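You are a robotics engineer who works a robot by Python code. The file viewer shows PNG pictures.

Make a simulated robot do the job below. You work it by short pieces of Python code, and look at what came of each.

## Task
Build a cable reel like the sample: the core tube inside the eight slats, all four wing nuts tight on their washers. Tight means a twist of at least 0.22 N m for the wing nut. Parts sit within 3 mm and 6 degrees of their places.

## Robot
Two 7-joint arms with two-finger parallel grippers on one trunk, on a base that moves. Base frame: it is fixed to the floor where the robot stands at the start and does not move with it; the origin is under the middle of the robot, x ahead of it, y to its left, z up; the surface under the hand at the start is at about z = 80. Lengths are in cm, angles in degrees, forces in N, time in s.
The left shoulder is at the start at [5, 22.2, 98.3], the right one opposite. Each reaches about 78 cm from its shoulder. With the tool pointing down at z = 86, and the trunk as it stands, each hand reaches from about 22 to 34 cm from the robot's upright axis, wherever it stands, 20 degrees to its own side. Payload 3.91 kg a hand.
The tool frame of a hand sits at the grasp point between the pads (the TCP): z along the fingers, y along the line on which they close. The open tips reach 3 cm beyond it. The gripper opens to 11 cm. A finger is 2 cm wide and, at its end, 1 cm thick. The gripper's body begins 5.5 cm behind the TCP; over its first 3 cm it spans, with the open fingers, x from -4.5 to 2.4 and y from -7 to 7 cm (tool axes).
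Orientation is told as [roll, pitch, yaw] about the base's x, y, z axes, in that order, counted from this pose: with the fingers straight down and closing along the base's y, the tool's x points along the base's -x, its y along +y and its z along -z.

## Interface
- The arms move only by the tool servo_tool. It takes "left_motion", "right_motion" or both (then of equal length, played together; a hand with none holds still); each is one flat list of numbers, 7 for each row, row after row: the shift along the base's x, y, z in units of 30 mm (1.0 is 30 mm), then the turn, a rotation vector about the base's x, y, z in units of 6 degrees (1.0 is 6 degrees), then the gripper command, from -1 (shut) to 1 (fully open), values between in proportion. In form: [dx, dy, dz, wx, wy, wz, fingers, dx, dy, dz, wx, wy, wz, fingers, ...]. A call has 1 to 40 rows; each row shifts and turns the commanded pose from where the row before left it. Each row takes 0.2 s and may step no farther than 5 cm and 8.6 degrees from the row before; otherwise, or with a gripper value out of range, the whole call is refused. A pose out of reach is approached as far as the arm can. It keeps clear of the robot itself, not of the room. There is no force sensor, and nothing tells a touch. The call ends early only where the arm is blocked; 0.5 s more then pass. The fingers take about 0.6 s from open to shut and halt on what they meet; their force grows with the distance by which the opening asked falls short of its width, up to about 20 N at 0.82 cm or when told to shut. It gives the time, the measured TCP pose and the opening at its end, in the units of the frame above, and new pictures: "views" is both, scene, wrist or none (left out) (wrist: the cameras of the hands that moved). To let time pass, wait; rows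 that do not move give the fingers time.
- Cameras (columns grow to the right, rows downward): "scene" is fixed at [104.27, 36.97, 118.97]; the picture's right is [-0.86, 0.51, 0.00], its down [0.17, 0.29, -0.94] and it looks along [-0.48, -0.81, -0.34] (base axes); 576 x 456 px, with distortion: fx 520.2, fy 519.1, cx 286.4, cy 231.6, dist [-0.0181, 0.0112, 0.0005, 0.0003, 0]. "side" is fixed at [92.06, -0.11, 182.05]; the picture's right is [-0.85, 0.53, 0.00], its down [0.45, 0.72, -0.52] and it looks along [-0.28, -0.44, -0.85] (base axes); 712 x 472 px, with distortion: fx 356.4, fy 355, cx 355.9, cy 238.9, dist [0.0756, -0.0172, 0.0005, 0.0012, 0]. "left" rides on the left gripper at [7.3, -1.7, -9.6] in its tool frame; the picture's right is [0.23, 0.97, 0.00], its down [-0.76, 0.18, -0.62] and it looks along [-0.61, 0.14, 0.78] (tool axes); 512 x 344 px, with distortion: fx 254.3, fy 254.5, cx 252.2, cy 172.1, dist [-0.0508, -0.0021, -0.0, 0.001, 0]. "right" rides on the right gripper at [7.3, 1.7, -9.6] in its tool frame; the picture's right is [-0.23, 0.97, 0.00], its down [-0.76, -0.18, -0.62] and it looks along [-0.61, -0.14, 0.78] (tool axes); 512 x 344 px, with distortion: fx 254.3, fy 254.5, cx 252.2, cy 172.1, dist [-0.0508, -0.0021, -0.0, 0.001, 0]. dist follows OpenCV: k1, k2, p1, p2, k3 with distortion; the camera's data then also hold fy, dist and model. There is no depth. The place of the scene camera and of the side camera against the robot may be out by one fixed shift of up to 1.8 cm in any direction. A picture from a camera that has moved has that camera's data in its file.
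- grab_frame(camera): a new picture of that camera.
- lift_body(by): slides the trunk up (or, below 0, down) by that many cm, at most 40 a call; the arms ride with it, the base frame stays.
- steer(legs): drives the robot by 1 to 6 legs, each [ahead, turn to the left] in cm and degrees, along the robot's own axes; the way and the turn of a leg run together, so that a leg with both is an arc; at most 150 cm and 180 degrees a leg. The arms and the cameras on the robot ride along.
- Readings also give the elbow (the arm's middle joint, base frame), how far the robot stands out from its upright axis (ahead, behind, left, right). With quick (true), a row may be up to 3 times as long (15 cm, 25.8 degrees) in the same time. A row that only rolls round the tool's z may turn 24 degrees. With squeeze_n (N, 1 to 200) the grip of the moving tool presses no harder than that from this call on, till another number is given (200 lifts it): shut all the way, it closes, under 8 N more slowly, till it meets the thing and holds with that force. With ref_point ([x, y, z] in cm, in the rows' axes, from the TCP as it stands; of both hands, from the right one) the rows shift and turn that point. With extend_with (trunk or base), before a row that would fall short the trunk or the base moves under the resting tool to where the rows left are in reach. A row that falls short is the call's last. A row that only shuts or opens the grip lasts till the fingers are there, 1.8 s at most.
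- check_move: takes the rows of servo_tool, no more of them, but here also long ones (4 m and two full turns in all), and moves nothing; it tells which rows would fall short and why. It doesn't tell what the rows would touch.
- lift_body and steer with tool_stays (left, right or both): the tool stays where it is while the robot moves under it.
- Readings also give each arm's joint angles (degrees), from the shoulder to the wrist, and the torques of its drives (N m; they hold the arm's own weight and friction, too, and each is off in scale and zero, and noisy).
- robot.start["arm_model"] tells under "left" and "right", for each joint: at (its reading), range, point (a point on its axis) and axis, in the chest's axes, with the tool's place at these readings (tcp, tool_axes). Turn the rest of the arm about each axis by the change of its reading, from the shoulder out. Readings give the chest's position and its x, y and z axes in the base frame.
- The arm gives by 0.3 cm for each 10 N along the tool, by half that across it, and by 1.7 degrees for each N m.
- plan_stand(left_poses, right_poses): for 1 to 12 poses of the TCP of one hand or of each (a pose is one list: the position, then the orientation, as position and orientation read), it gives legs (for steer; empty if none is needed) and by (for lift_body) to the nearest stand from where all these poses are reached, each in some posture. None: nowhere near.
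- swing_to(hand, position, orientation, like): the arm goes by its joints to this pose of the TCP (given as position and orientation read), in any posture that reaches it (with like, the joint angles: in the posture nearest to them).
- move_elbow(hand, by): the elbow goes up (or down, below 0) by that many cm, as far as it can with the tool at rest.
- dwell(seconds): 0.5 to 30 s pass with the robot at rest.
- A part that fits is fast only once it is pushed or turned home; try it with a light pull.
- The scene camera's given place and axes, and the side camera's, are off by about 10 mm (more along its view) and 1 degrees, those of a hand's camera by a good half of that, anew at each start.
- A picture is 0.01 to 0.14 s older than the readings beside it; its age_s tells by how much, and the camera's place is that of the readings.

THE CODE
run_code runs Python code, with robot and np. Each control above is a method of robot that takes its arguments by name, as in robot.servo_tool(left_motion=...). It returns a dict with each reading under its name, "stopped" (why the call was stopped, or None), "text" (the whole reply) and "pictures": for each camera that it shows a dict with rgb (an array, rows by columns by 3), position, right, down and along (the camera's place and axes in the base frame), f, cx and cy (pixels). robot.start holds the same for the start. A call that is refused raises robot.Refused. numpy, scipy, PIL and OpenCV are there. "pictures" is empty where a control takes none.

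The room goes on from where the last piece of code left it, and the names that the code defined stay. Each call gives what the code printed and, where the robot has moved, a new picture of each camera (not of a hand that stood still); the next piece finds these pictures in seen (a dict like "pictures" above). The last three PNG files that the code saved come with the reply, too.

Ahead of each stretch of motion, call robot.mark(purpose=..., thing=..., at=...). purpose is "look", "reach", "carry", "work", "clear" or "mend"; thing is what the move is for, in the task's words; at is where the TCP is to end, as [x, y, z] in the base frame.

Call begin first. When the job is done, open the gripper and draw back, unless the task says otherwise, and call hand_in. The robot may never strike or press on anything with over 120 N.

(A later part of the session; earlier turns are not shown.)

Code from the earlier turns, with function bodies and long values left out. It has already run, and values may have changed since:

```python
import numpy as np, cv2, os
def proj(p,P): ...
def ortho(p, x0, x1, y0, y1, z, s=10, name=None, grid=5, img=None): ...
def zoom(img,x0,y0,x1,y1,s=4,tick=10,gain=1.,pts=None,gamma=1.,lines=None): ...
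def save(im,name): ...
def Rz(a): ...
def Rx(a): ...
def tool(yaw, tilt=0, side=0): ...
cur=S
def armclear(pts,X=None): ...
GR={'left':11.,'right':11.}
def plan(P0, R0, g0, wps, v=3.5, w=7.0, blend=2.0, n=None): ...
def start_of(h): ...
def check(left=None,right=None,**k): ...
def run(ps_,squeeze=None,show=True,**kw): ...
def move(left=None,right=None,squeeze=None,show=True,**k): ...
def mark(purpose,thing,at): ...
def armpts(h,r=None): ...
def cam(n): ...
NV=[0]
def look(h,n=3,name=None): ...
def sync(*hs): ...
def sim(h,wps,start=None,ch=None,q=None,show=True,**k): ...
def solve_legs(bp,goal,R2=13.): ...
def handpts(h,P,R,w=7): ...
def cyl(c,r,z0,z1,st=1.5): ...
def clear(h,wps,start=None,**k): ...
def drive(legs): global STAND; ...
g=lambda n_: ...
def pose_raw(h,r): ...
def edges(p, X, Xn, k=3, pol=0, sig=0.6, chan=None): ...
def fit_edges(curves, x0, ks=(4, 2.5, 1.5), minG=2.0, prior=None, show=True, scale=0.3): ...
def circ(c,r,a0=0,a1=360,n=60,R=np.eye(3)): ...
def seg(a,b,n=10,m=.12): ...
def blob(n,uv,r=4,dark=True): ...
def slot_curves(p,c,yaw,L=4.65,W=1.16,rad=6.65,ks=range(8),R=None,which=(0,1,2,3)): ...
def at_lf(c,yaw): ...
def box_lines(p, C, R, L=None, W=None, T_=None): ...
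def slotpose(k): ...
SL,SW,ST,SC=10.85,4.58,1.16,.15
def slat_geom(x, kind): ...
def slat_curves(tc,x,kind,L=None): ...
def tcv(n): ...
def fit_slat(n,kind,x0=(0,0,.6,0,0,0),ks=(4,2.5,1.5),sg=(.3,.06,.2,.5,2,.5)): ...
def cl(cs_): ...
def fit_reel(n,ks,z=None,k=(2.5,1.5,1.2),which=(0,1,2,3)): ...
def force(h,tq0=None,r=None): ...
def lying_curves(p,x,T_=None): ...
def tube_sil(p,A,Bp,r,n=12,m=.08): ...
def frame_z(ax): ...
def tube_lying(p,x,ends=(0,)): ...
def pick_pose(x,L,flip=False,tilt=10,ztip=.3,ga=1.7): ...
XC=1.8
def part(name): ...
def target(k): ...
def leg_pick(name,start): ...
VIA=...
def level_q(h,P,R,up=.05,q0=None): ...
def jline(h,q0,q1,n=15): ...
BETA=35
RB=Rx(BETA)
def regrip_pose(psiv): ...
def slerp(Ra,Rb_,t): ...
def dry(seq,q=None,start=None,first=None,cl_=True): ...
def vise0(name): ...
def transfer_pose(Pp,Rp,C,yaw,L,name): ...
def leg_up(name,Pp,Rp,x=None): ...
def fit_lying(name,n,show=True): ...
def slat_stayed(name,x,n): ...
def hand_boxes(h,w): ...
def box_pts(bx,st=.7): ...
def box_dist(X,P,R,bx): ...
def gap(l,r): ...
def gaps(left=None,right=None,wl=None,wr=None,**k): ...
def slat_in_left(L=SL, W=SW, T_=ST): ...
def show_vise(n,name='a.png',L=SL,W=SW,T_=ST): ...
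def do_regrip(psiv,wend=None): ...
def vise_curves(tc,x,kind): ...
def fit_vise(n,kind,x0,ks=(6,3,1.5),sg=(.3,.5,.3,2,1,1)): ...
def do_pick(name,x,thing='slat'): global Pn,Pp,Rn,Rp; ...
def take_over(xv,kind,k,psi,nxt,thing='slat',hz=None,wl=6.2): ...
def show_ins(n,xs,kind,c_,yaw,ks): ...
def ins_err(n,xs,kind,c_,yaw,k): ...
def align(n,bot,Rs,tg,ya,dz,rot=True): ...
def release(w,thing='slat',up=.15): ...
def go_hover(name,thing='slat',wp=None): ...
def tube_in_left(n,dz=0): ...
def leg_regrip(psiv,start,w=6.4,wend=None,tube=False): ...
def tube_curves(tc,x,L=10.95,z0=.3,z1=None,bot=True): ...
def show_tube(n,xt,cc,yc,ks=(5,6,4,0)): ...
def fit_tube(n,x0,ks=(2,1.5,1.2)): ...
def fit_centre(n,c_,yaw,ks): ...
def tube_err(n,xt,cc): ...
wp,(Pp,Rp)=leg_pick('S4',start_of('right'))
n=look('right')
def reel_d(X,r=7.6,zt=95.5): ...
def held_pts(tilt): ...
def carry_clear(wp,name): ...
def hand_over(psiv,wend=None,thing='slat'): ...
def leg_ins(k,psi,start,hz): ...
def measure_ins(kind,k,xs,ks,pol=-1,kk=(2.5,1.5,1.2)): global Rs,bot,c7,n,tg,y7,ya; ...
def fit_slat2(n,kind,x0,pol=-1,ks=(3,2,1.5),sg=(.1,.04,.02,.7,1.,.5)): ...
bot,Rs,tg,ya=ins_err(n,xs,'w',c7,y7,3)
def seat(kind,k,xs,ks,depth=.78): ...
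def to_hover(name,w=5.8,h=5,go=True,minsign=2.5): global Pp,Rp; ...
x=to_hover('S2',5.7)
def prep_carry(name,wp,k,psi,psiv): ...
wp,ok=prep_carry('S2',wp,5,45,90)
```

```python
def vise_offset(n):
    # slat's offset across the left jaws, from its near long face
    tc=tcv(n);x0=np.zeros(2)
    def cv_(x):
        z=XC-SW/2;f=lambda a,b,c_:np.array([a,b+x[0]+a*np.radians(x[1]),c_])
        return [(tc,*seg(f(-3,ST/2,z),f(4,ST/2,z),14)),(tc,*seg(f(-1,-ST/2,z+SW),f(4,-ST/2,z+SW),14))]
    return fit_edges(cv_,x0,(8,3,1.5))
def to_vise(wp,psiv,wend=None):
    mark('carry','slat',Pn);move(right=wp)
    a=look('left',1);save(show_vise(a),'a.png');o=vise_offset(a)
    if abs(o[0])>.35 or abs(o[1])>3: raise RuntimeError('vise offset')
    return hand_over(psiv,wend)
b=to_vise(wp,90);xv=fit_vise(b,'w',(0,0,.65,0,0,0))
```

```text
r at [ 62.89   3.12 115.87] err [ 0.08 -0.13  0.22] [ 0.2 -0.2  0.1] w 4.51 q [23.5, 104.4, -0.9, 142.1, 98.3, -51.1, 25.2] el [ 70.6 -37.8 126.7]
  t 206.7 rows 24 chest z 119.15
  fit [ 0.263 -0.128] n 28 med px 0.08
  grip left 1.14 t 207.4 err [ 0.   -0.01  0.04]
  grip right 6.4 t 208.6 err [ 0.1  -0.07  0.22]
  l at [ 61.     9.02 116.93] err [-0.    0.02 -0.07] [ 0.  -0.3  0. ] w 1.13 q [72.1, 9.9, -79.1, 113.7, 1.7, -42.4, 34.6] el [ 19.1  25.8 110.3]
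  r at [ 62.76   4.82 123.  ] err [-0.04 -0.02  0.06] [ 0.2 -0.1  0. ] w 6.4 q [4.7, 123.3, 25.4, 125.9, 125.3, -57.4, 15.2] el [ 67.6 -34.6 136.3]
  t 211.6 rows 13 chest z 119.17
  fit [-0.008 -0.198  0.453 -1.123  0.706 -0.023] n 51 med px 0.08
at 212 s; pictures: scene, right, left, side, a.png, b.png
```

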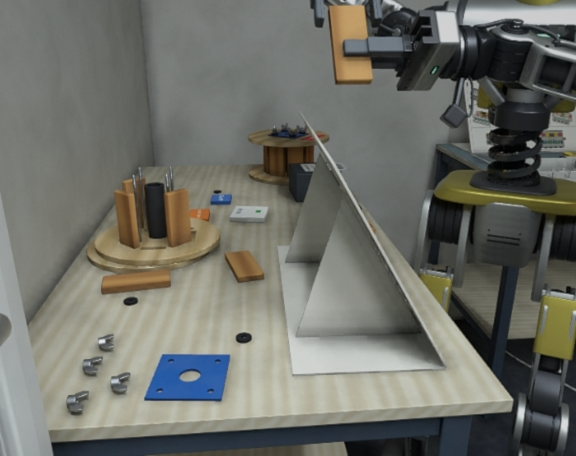

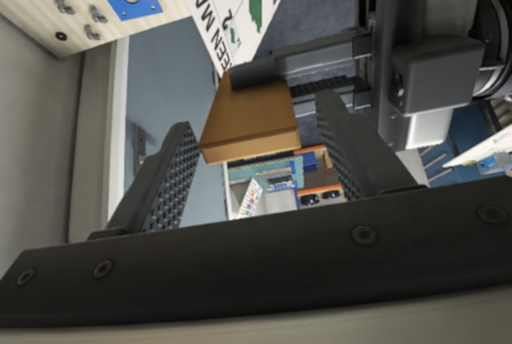

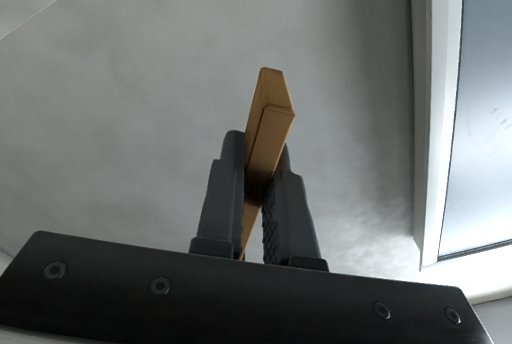

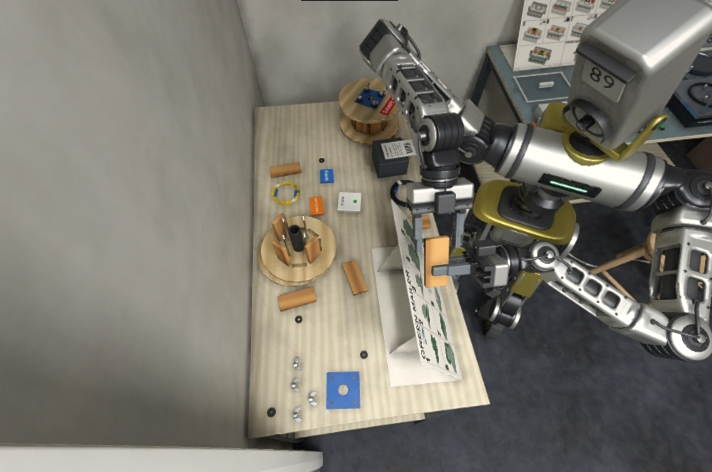

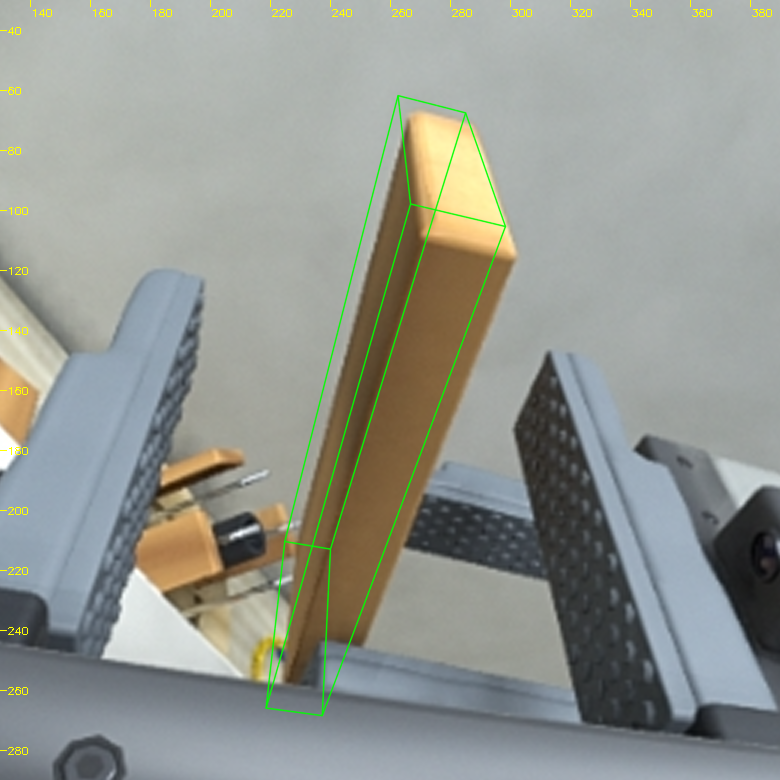

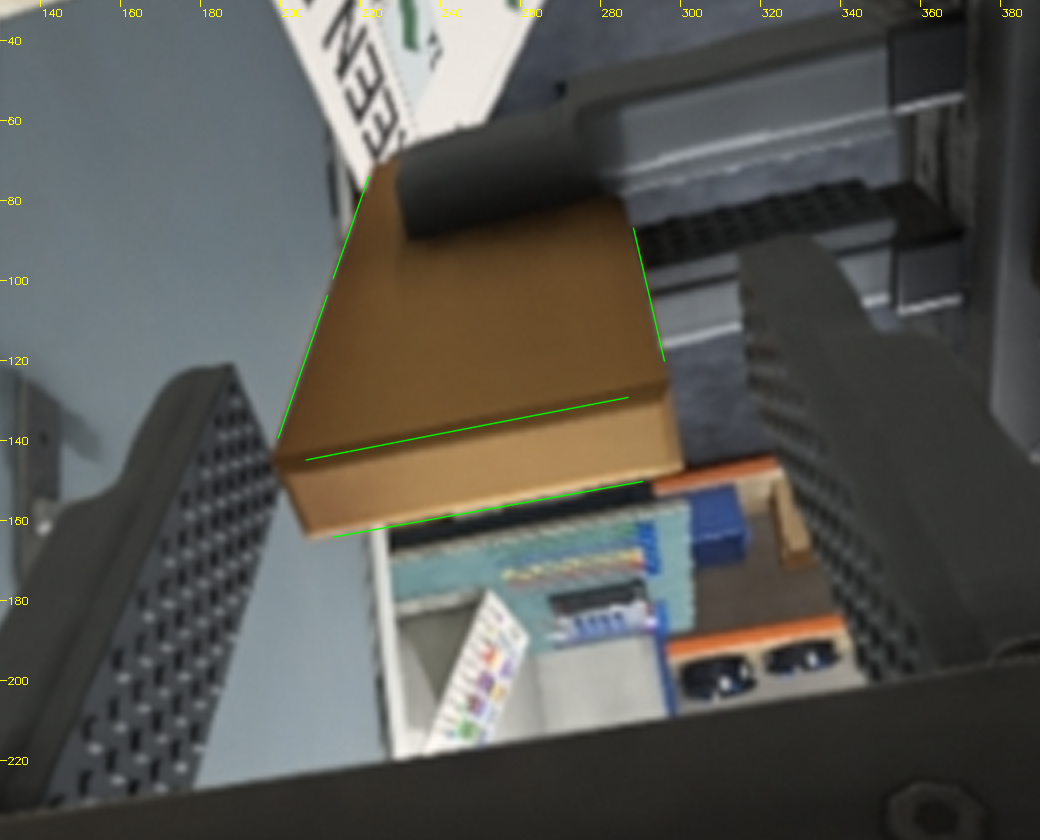

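```python
ps=take_over(xv,'w',5,45,'S7')
run(ps)
xs=measure_ins('w',5,(0,0,xv[2],-.3,xv[4],0),(4,6),pol=0)
```

```text
grip right 4.54 t 213.6 err [-0.01 -0.11  0.1 ]
  grip left 6.27 t 214.4 err [-0.08  0.01 -0.06]
  r at [ 89.08 -23.8   94.55] err [-0.11  0.01 -0.01] [ 0.  -0.2  0.1] w 4.54 q [35.4, 109.3, -64.4, 93.6, 105.6, -62.5, -0.7] el [ 69.3 -40.3 126.3]
  l at [ 60.91   9.08 116.92] err [-0.09  0.08 -0.08] [-0.1  0.1  0.1] w 6.27 q [104.5, 8.4, -106.8, 113.9, -11.7, -45.5, -8.0] el [ 20.2  26.1 126.2]
  t 219.0 rows 21 chest z 119.18
  fit [ 0.038 -0.051  0.458 -1.128  0.427 -0.036] n 54 med px 0.15
  fit [ 93.839 -19.224  -0.413] n 42 med px 0.1
  bottom-slot: radial,tangential,z [ 0.098 -0.216  0.89 ] yaw err 0.52 axis lean [-0.29  0.99]
at 219 s; pictures: scene, right, left, side, a.png
```

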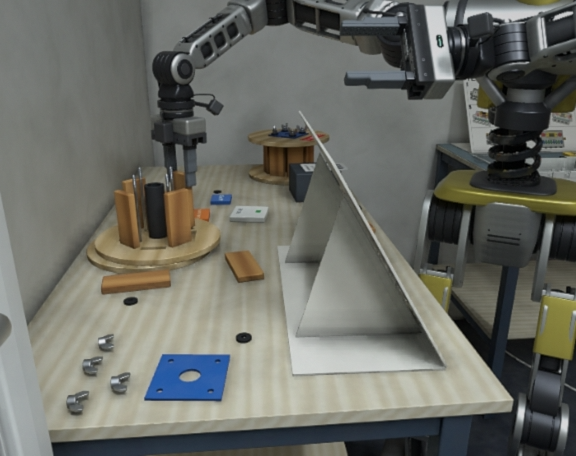

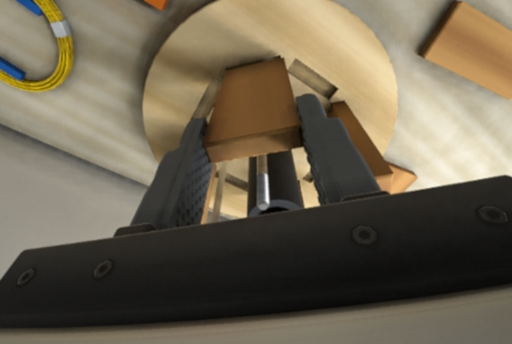

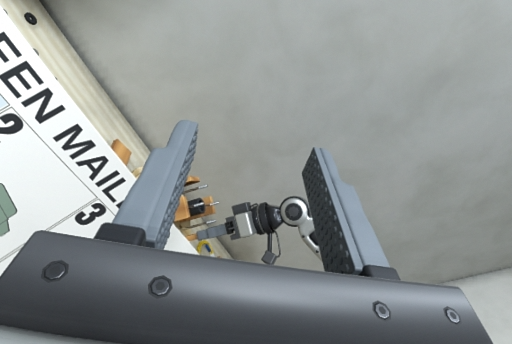

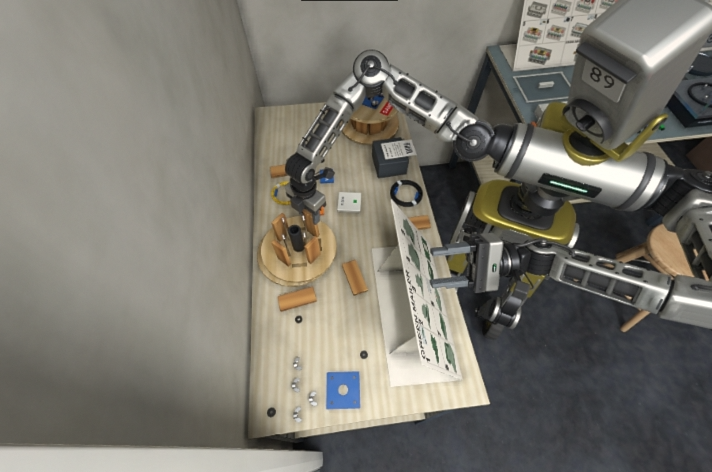

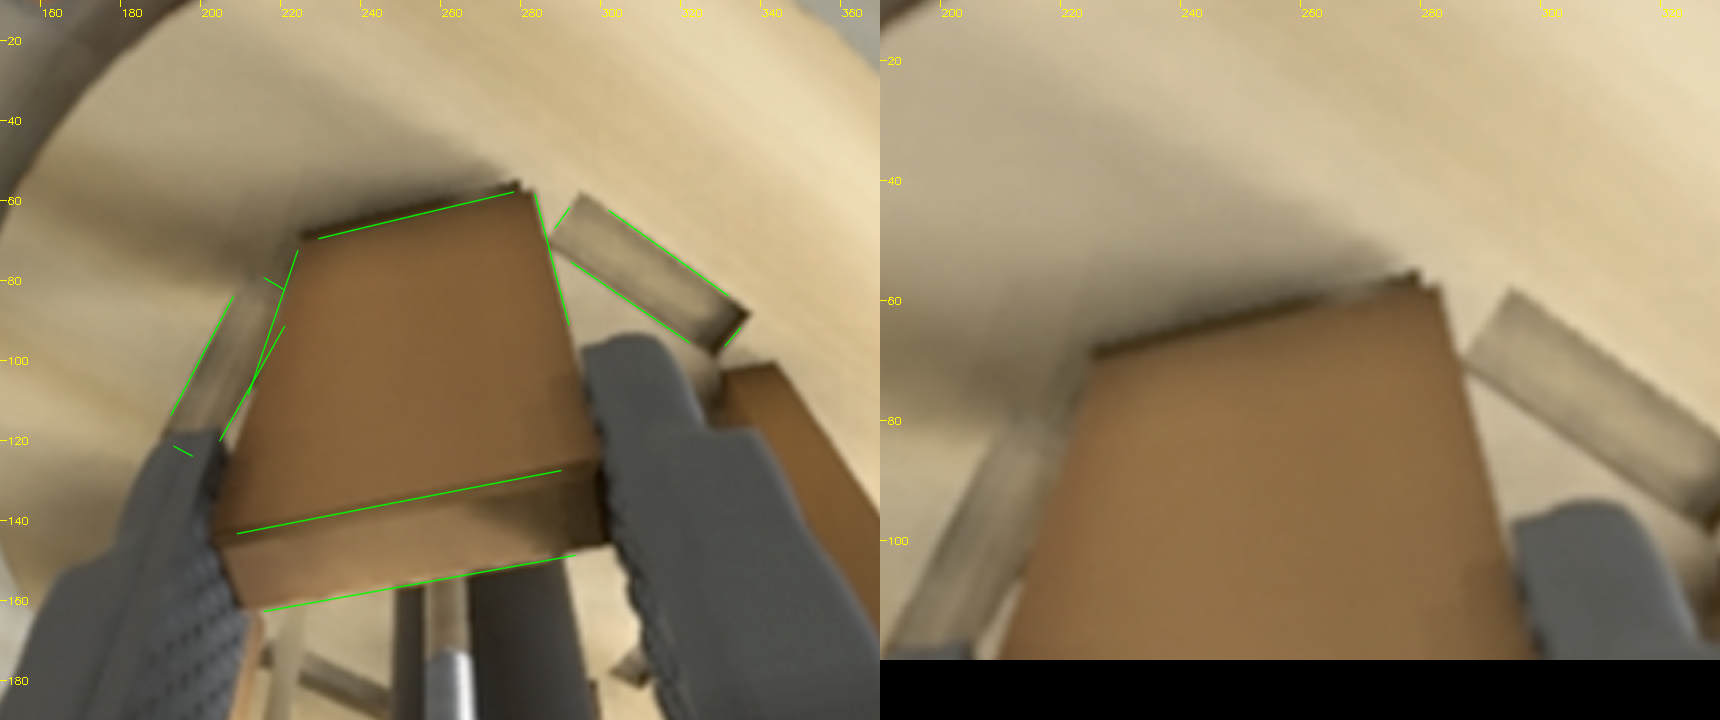

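```python
Pd,Rd=align(n,bot,Rs,tg,ya,.3,rot=True)
mark('carry','slat',Pd-[0,0,.9])
move(right=[(Pd,Rd,None,.2)],blend=1)
tq0=np.array(cur['right_joint torques'])
xs=measure_ins('w',5,xs,(4,6),pol=0,kk=(1.2,1.))
```

```text
r at [ 89.11 -23.83  94.03] err [-0.12 -0.03  0.07] [ 0.  -0.   0.3] w 4.54 q [34.9, 109.0, -64.7, 94.0, 104.3, -61.4, 0.6] el [ 69.2 -40.3 126.4]
  t 219.9 rows 2 chest z 119.18
  fit [-0.062 -0.064  0.614 -1.331  0.458  0.411] n 56 med px 0.12
  fit [ 93.821 -19.169  -0.423] n 39 med px 0.11
  bottom-slot: radial,tangential,z [-0.01   0.026  0.22 ] yaw err -0.17 axis lean [-0.15  0.32]
at 220 s; pictures: scene, right, side, a.png
```

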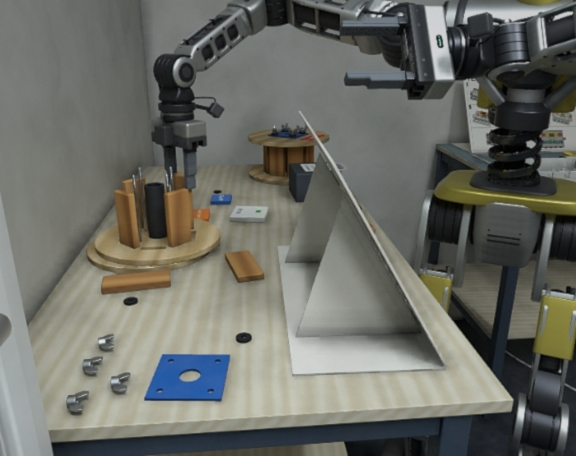

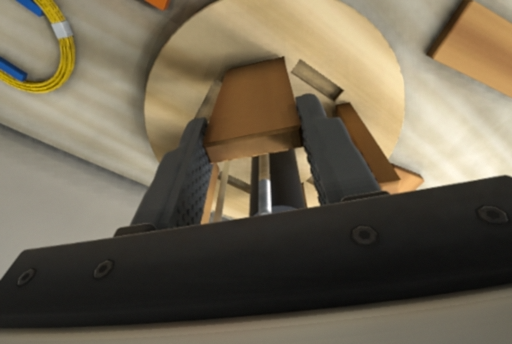

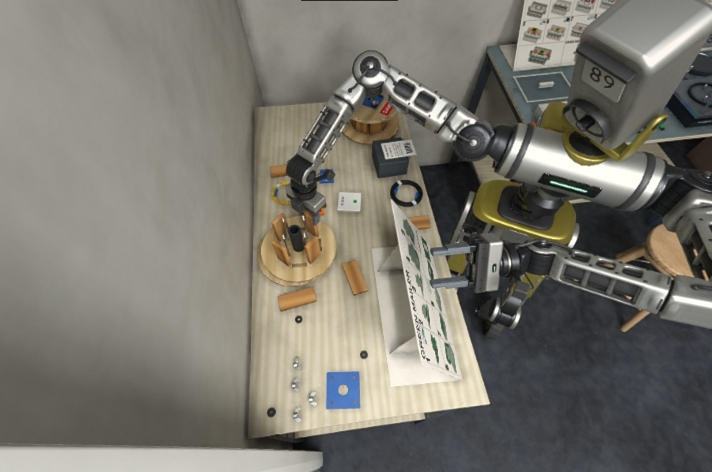

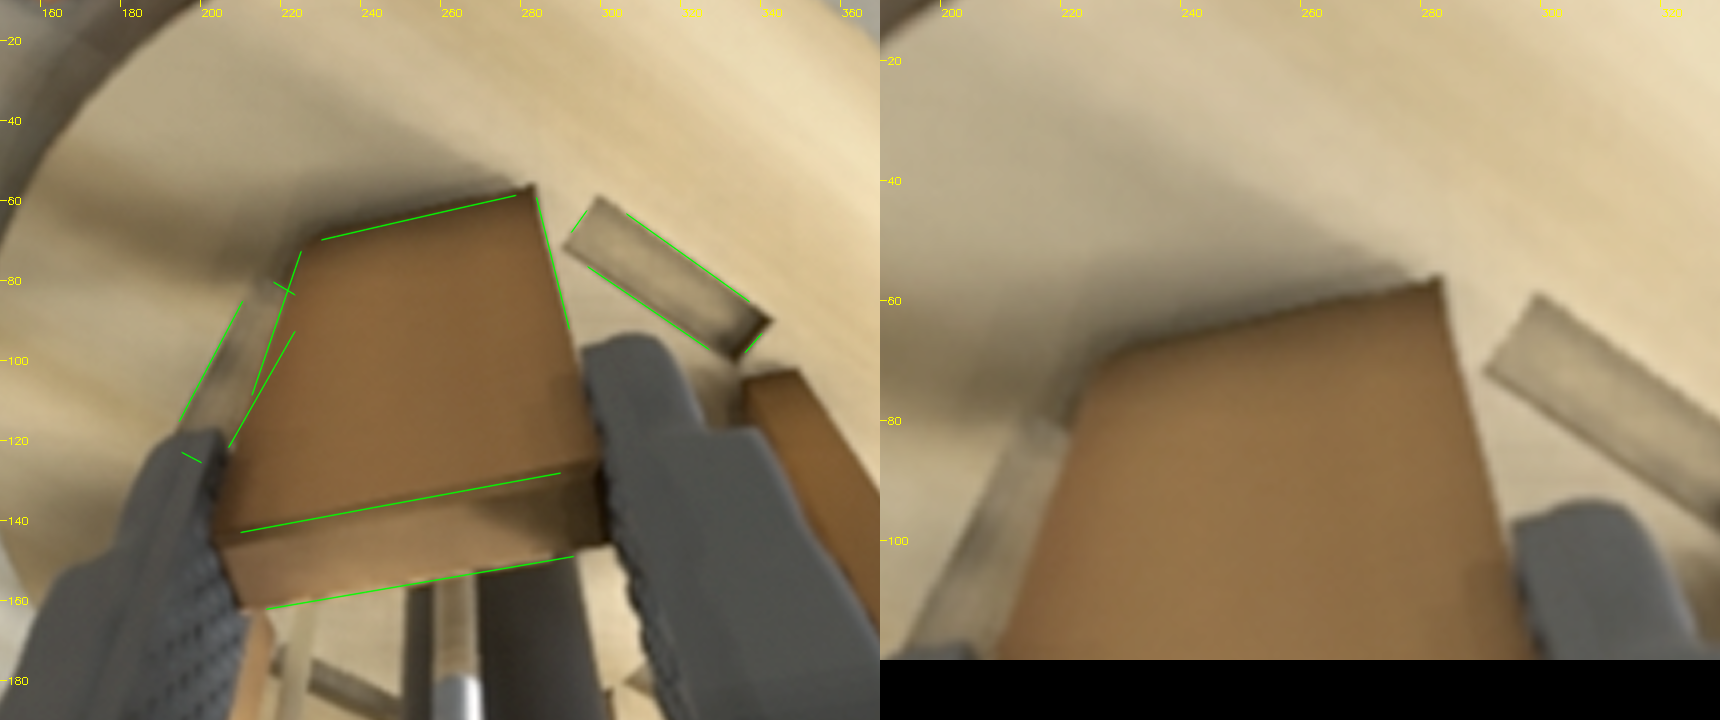

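```python
d=seat('w',5,xs,(4,6),depth=.85)
```

```text
r at [ 89.16 -23.8   93.31] err [-0.04 -0.02  0.42] [0.  0.  0.3] w 4.53 q [34.6, 108.2, -65.3, 93.5, 104.0, -60.5, 0.7] el [ 69.6 -40.3 126. ]
  t 221.1 rows 5 chest z 119.1
[-2.7 -0.4  9.2]
  fit [ 93.891 -19.217  -0.423] n 39 med px 0.11
  bottom-slot: radial,tangential,z [-0.048 -0.044 -0.5  ] yaw err -0.23 axis lean [-0.15  0.35]
at 221 s; pictures: scene, right, side, a.png
```

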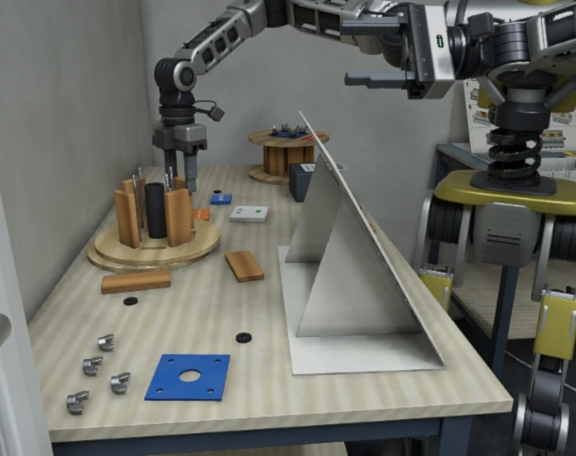

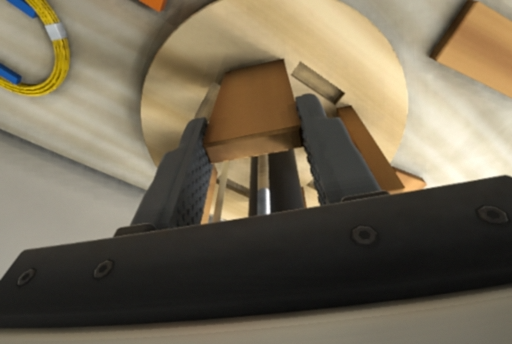

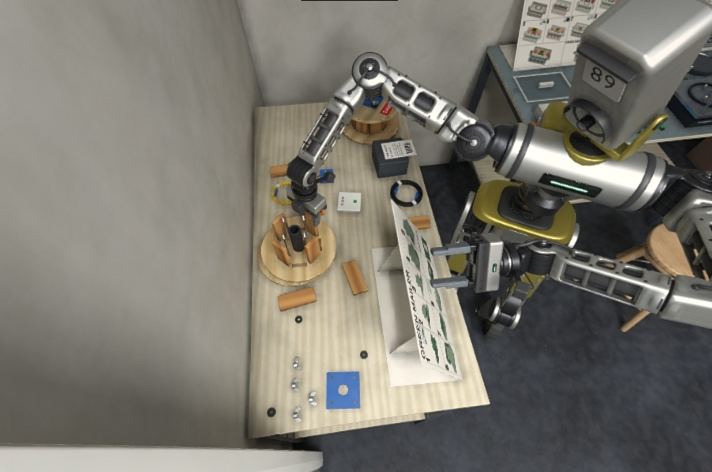

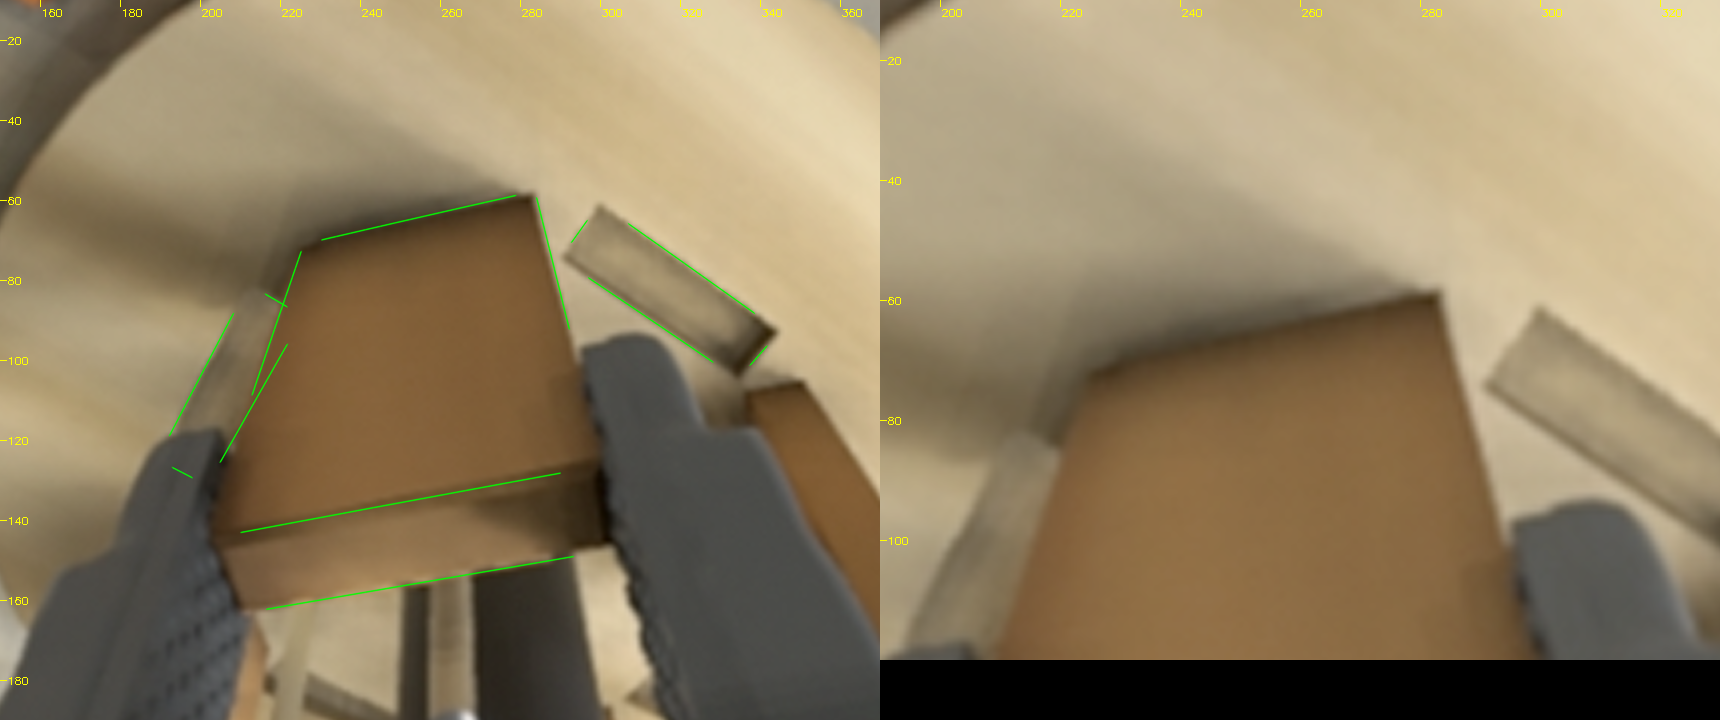

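```python
release(5.8,up=.3)
VIA['S7']=[([90,-8,100.3],(20,5))]
x=to_hover('S7',5.4)
p=cam('R%d'%(NV[0]+10));save(ortho(p,84,104,-14,6,81.3,40,grid=1),'b.png')
```

```text
grip right 5.84 t 222.3 err [-0.05 -0.09  0.07]
right {'sign': 11.1, 'dbox': 27.2, 'sample': 36.3, 'wall': 14.4, 'zmin': 85.1}
right 15 rows; end q [ 31.  63. -39.  76.  61. -74.  56.] maxerr 0.01 min [ 31.  63. -65.  76.  61. -91.   0.] max [ 36. 112. -31.  95. 106. -61.  56.] el [ 73. -28. 108.] sign 5.2
13 rows: every row is in reach
reel 1.2
  r at [90.95 -3.21 88.29] err [-0.01 -0.16  0.02] [-0.3 -0.2 -0.2] w 5.44 q [33.8, 67.2, -37.1, 81.5, 62.8, -80.9, 56.9] el [ 74.  -29.1 109.7]
  t 225.4 rows 13 chest z 119.07
sign 6.4
  fit [95.016 -2.442  9.415] n 38 med px 0.2
[95.11157757 -2.35346364  9.58299326] -> [95.02 -2.44  9.41]
at 225 s; pictures: scene, right, side, a.png, b.png
```

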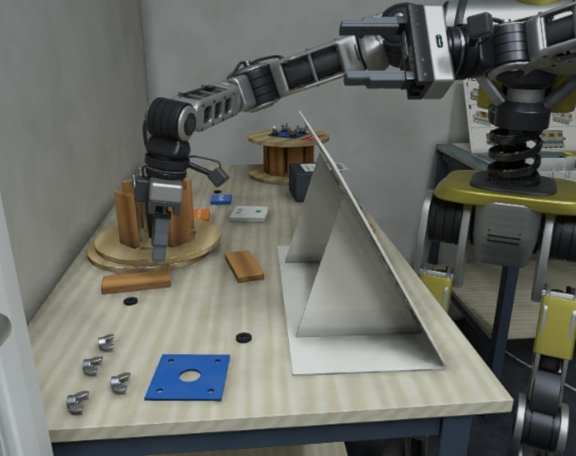

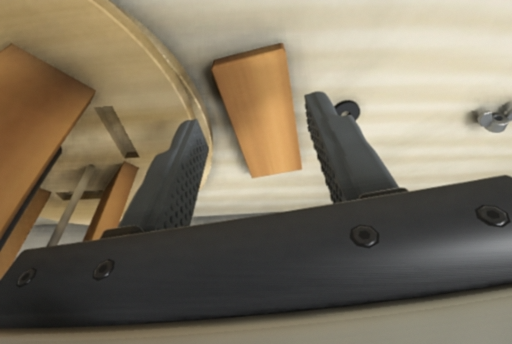

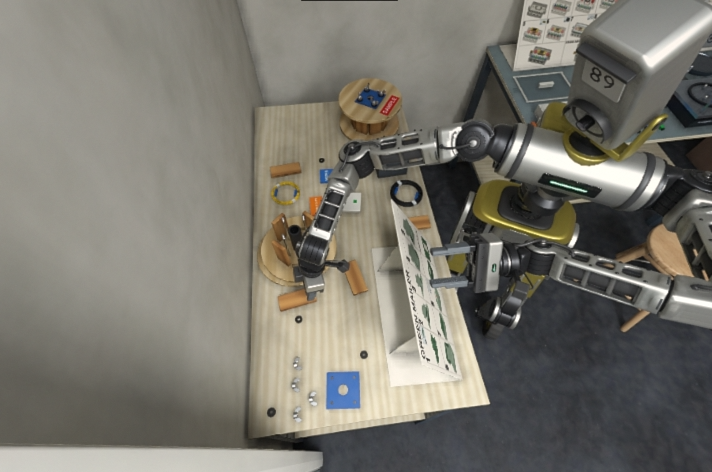

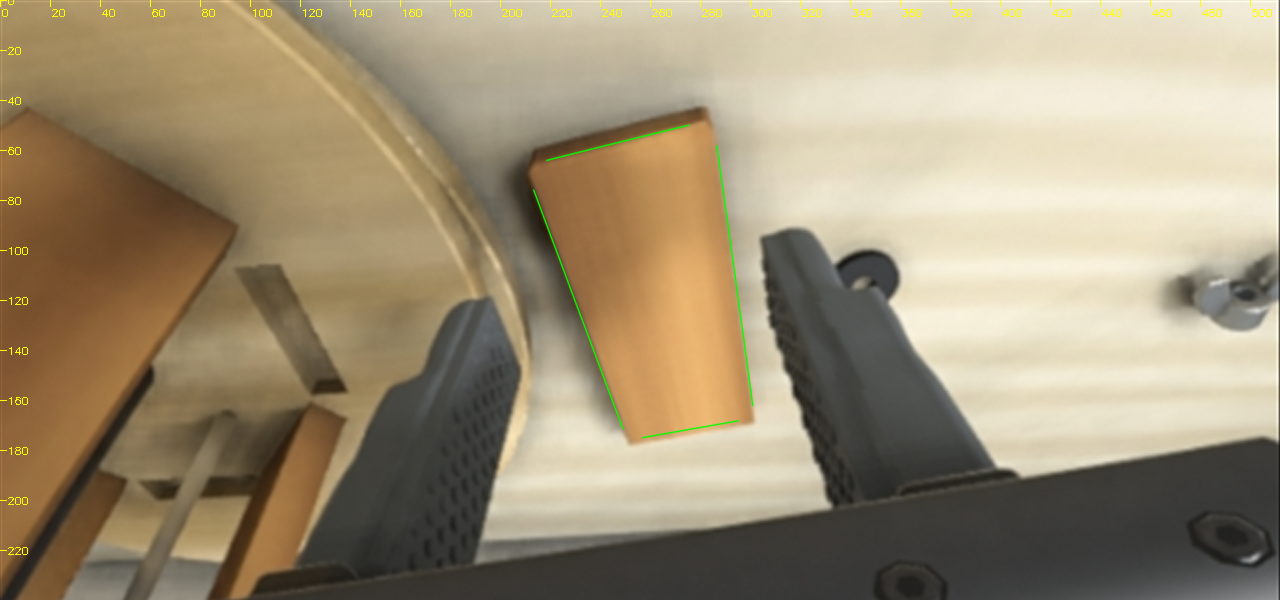

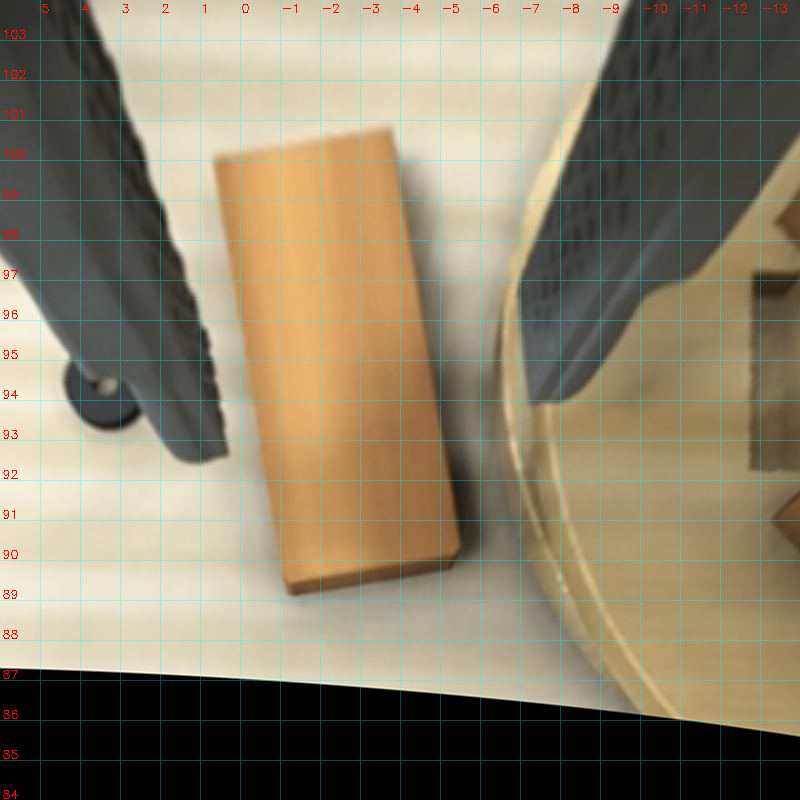

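```python
x2=x+[-.025,.15,0]
wp=do_pick('S7',x2)
wp,ok=prep_carry('S7',wp,0,-90,0);print(ok)
```

```text
r at [91.02 -2.89 83.15] err [ 0.18 -0.07 -0.12] [-0.3 -0.3  0.1] w 5.44 q [31.4, 62.6, -38.8, 75.6, 59.6, -74.9, 55.6] el [ 73.3 -27.8 107.2]
  t 226.8 rows 5 chest z 119.07
  side edges [(-1.4, 12.9), (-2.5, 15.1)]
  grip right 4.51 t 227.7 err [ 0.1 -0.  -0.1]
right {'sign': 6.6, 'dbox': 43.3, 'sample': 55.3, 'wall': 15.0, 'zmin': 80.8}
right 21 rows; end q [ 42.  84. -11. 142.  91. -72.  29.] maxerr 0.02 min [ 32.  63. -38.  77.  60. -98.   9.] max [ 55.  97. -11. 142. 100. -59.  56.] el [ 74. -34. 118.] sign 5.2
right 16 rows; end q [  81.   60.  -31.  126.   97. -105.  123.] maxerr 0.02 min [  43.   60.  -31.  125.   93. -108.   30.] max [ 84.  87.  -7. 142. 101. -73. 123.] el [ 76. -22. 118.] sign 7.6
right 23 rows; end q [ 45.  78. -41.  52.  81. -88. 120.] maxerr 0.01 min [  45.   61.  -41.   52.   68. -112.  109.] max [ 80.  85. -28. 125.  98. -88. 121.] el [ 74. -32. 115.] sign 7.7
[9.0, 6.3, 4.8, 3.6, 3.3, 3.3, 2.5, 2.3]
held {'reel': 2.7, 'sign': 6.2, 'dbox': 48.0, 'sample': 61.8, 'wall': 8.8}
21 rows: every row is in reach
True
at 228 s; pictures: scene, right, side
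```

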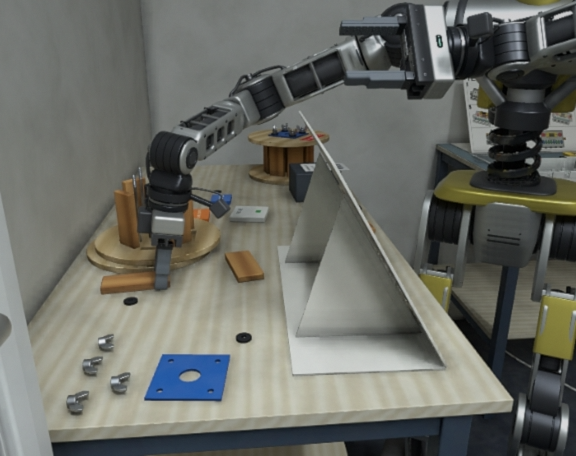

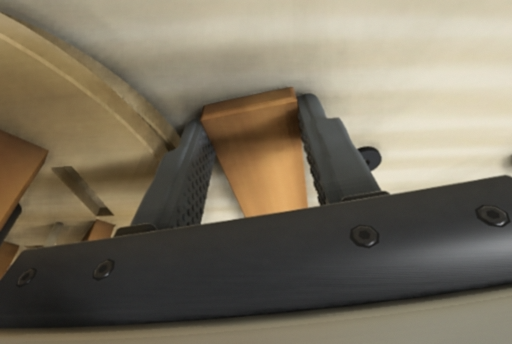

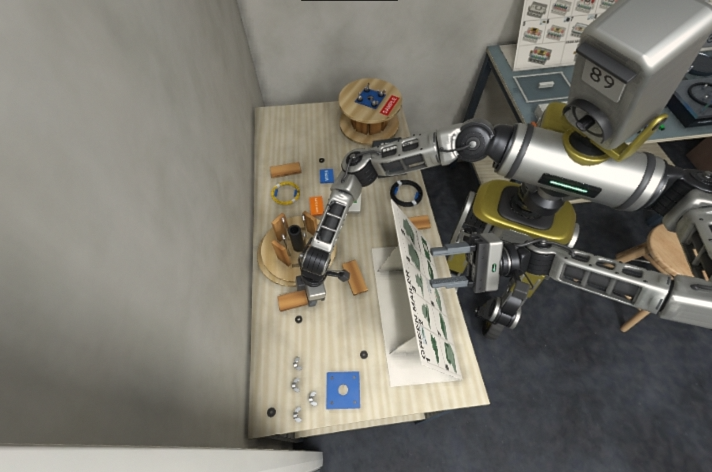

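```python
b=to_vise(wp,0,3.6);xv=fit_vise(b,'t',(0,0,.65,0,0,0),sg=(.4,.3,.3,1,2,1))
```

```text
r at [ 62.85   3.16 116.09] err [ 0.09 -0.11  0.06] [ 0.2 -0.2 -0.6] w 4.51 q [44.8, 86.3, -14.6, 142.3, 91.3, -70.1, 29.2] el [ 73.5 -34.9 118.7]
  t 232.4 rows 21 chest z 119.02
  fit [0.003 0.305] n 24 med px 0.2
  grip left 1.16 t 233.1 err [-0.05  0.09  0.02]
  grip right 6.44 t 233.7 err [ 0.12 -0.09  0.06]
  l at [ 60.89   9.14 116.98] err [-0.11  0.14 -0.02] [-0.2 -0.3 -0.3] w 1.16 q [72.7, 10.4, -79.4, 113.8, 1.9, -41.8, 35.3] el [ 19.2  26.  110.7]
  r at [ 62.75   4.96 123.01] err [-0.05  0.12  0.07] [-0.3 -0.1 -0.1] w 3.64 q [85.3, 62.7, -37.0, 125.4, 98.1, -101.6, 122.6] el [ 76.2 -22.9 119.6]
  t 237.4 rows 16 chest z 119.04
  fit [-0.089  0.04   0.874 -0.036 -1.665 -3.191] n 49 med px 0.19
at 237 s; pictures: scene, right, left, side, a.png, b.png
```

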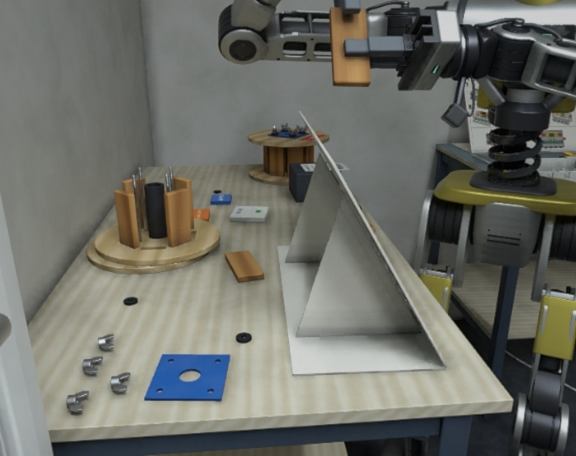

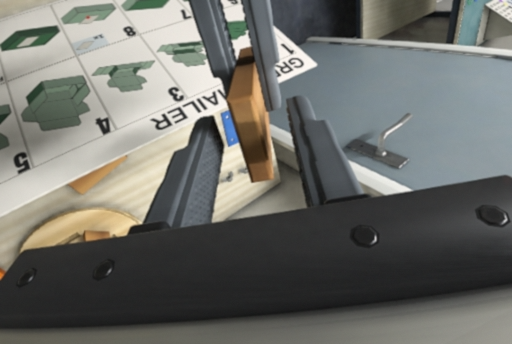

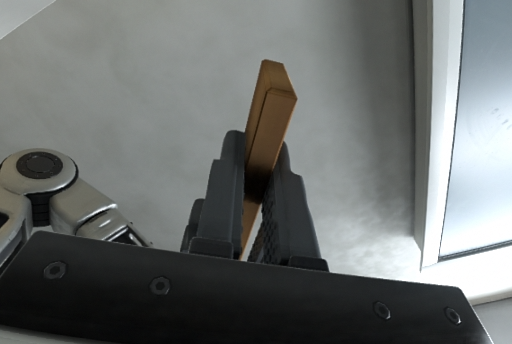

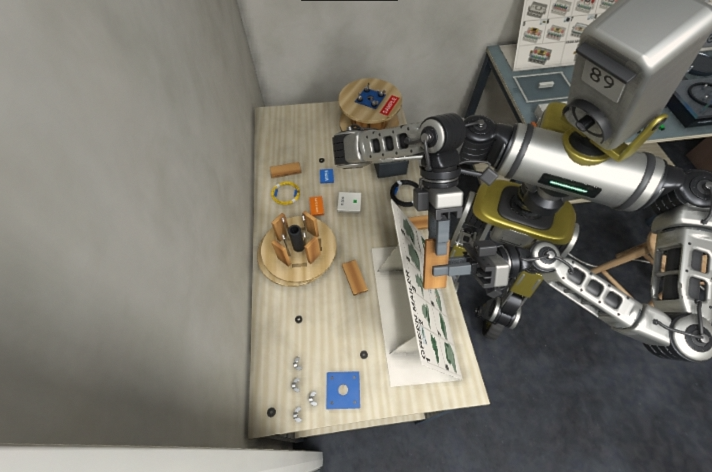

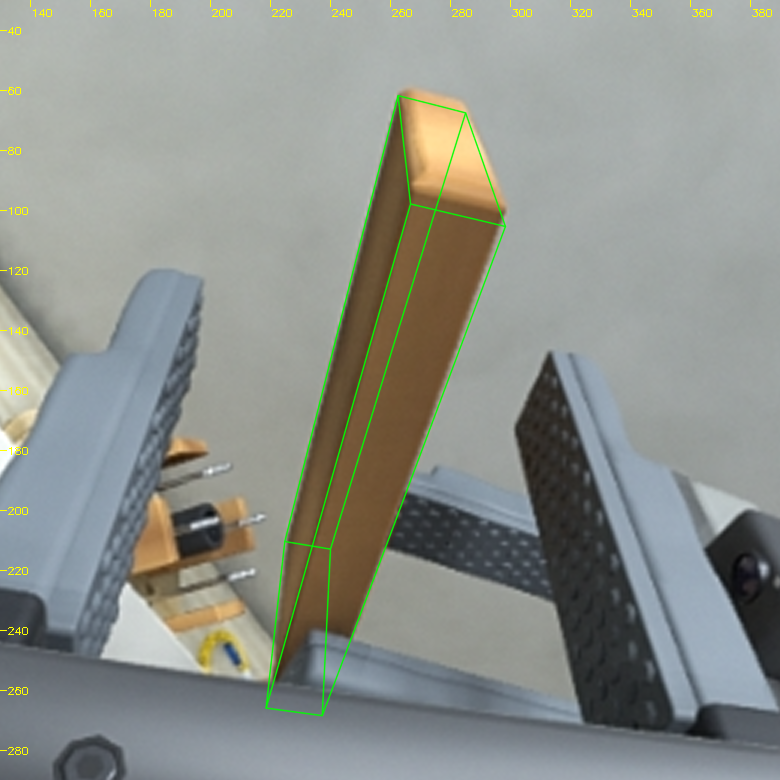

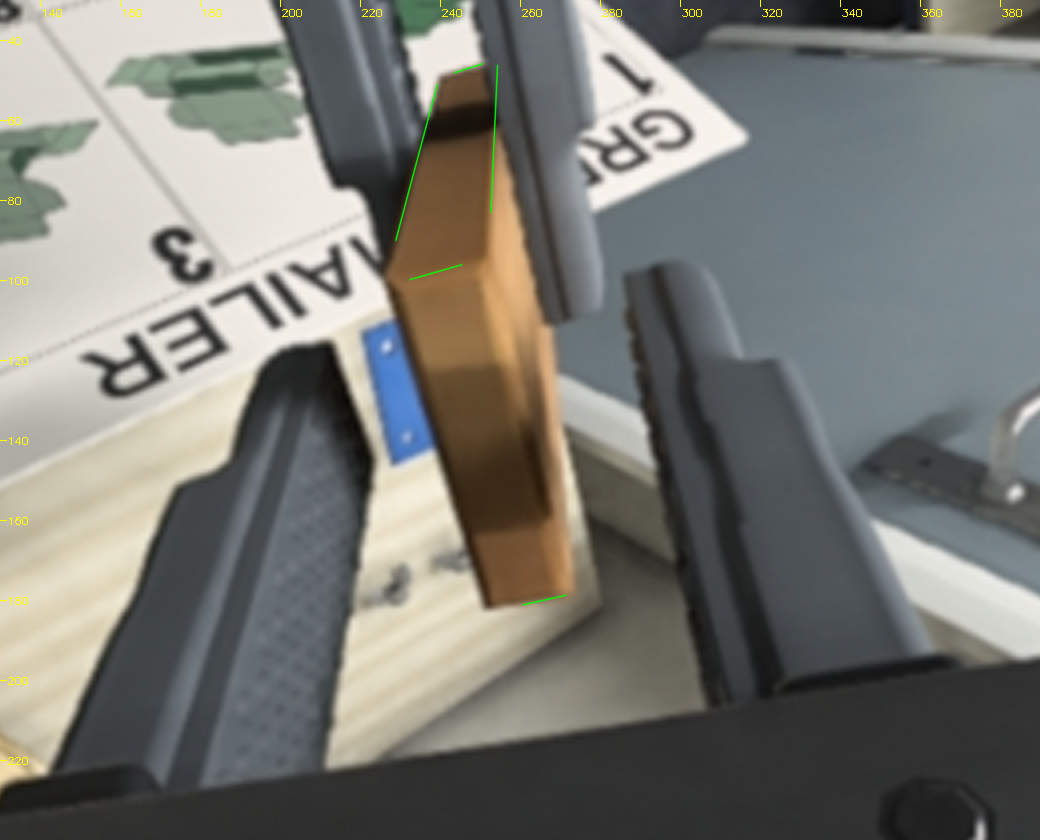

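```python
def leg_ins(k,psi,start,hz):
    P,R=start;c_=target(k);y0=np.degrees(np.arctan2((RB.T@R)[1,1],(RB.T@R)[0,1]))-90;y0=(y0+90)%360-90
    f=lambda t,b:Rx(BETA*b)@tool(y0+(psi-y0)*t)
    o=Rz(45*k)@[1,0,0]
    return [(P+[4.5,0,0],R,None,.7),([81,-2,119],f(.3,.65),None),(np.r_[c_[:2]+1.5*o[:2]+[-2.,1.5],111.3],f(.85,.12),None),(c_+o*1.6+[0,0,hz+13.9],f(1,0),None),(c_+o*1.2+[0,0,hz+3.5],None,None,.85),(c_+o*.5+[0,0,hz+.9],None,None,.5)]
xv[:2]=[0,0]
wr=leg_ins(0,-90,start_of('right'),11.7);clear('right',wr);sim('right',wr);r=check(right=wr)
assert 'every row' in r['text']
ps=take_over(xv,'t',0,-90,'S5')
print([gap(a,(b[0],b[1],1.2)) for a,b in zip(ps['left'],ps['right'])][:10])
n=look('right',3);tc=tcv(n);save(zoom(tc['rgb'],170,20,330,200,5,20,lines=[proj(tc,c_[1]) for c_ in slat_curves(tc,np.r_[0,0,xv[2],0,0,0],'t')]),'a.png')
```

```text
right {'sign': 11.5, 'dbox': 41.2, 'sample': 50.2, 'wall': 1.4, 'zmin': 92.0}
right 23 rows; end q [ 50.  78. -47.  49.  81. -88. 118.] maxerr 0.01 min [  50.   64.  -47.   43.   64. -112.  107.] max [ 84.  85. -36. 125.  99. -88. 121.] el [ 75. -31. 115.] sign 8.8
23 rows: every row is in reach
  grip right 1.1 t 237.9 err [-0.08  0.1   0.05]
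  grip left 6.24 t 238.7 err [-0.09  0.09 -0.03]
[3.7, 3.7, 4.7, 6.8, 9.6, 12.8, 14.7, 16.3, 18.1, 20.4]
at 239 s; pictures: scene, right, left, side, a.png
```

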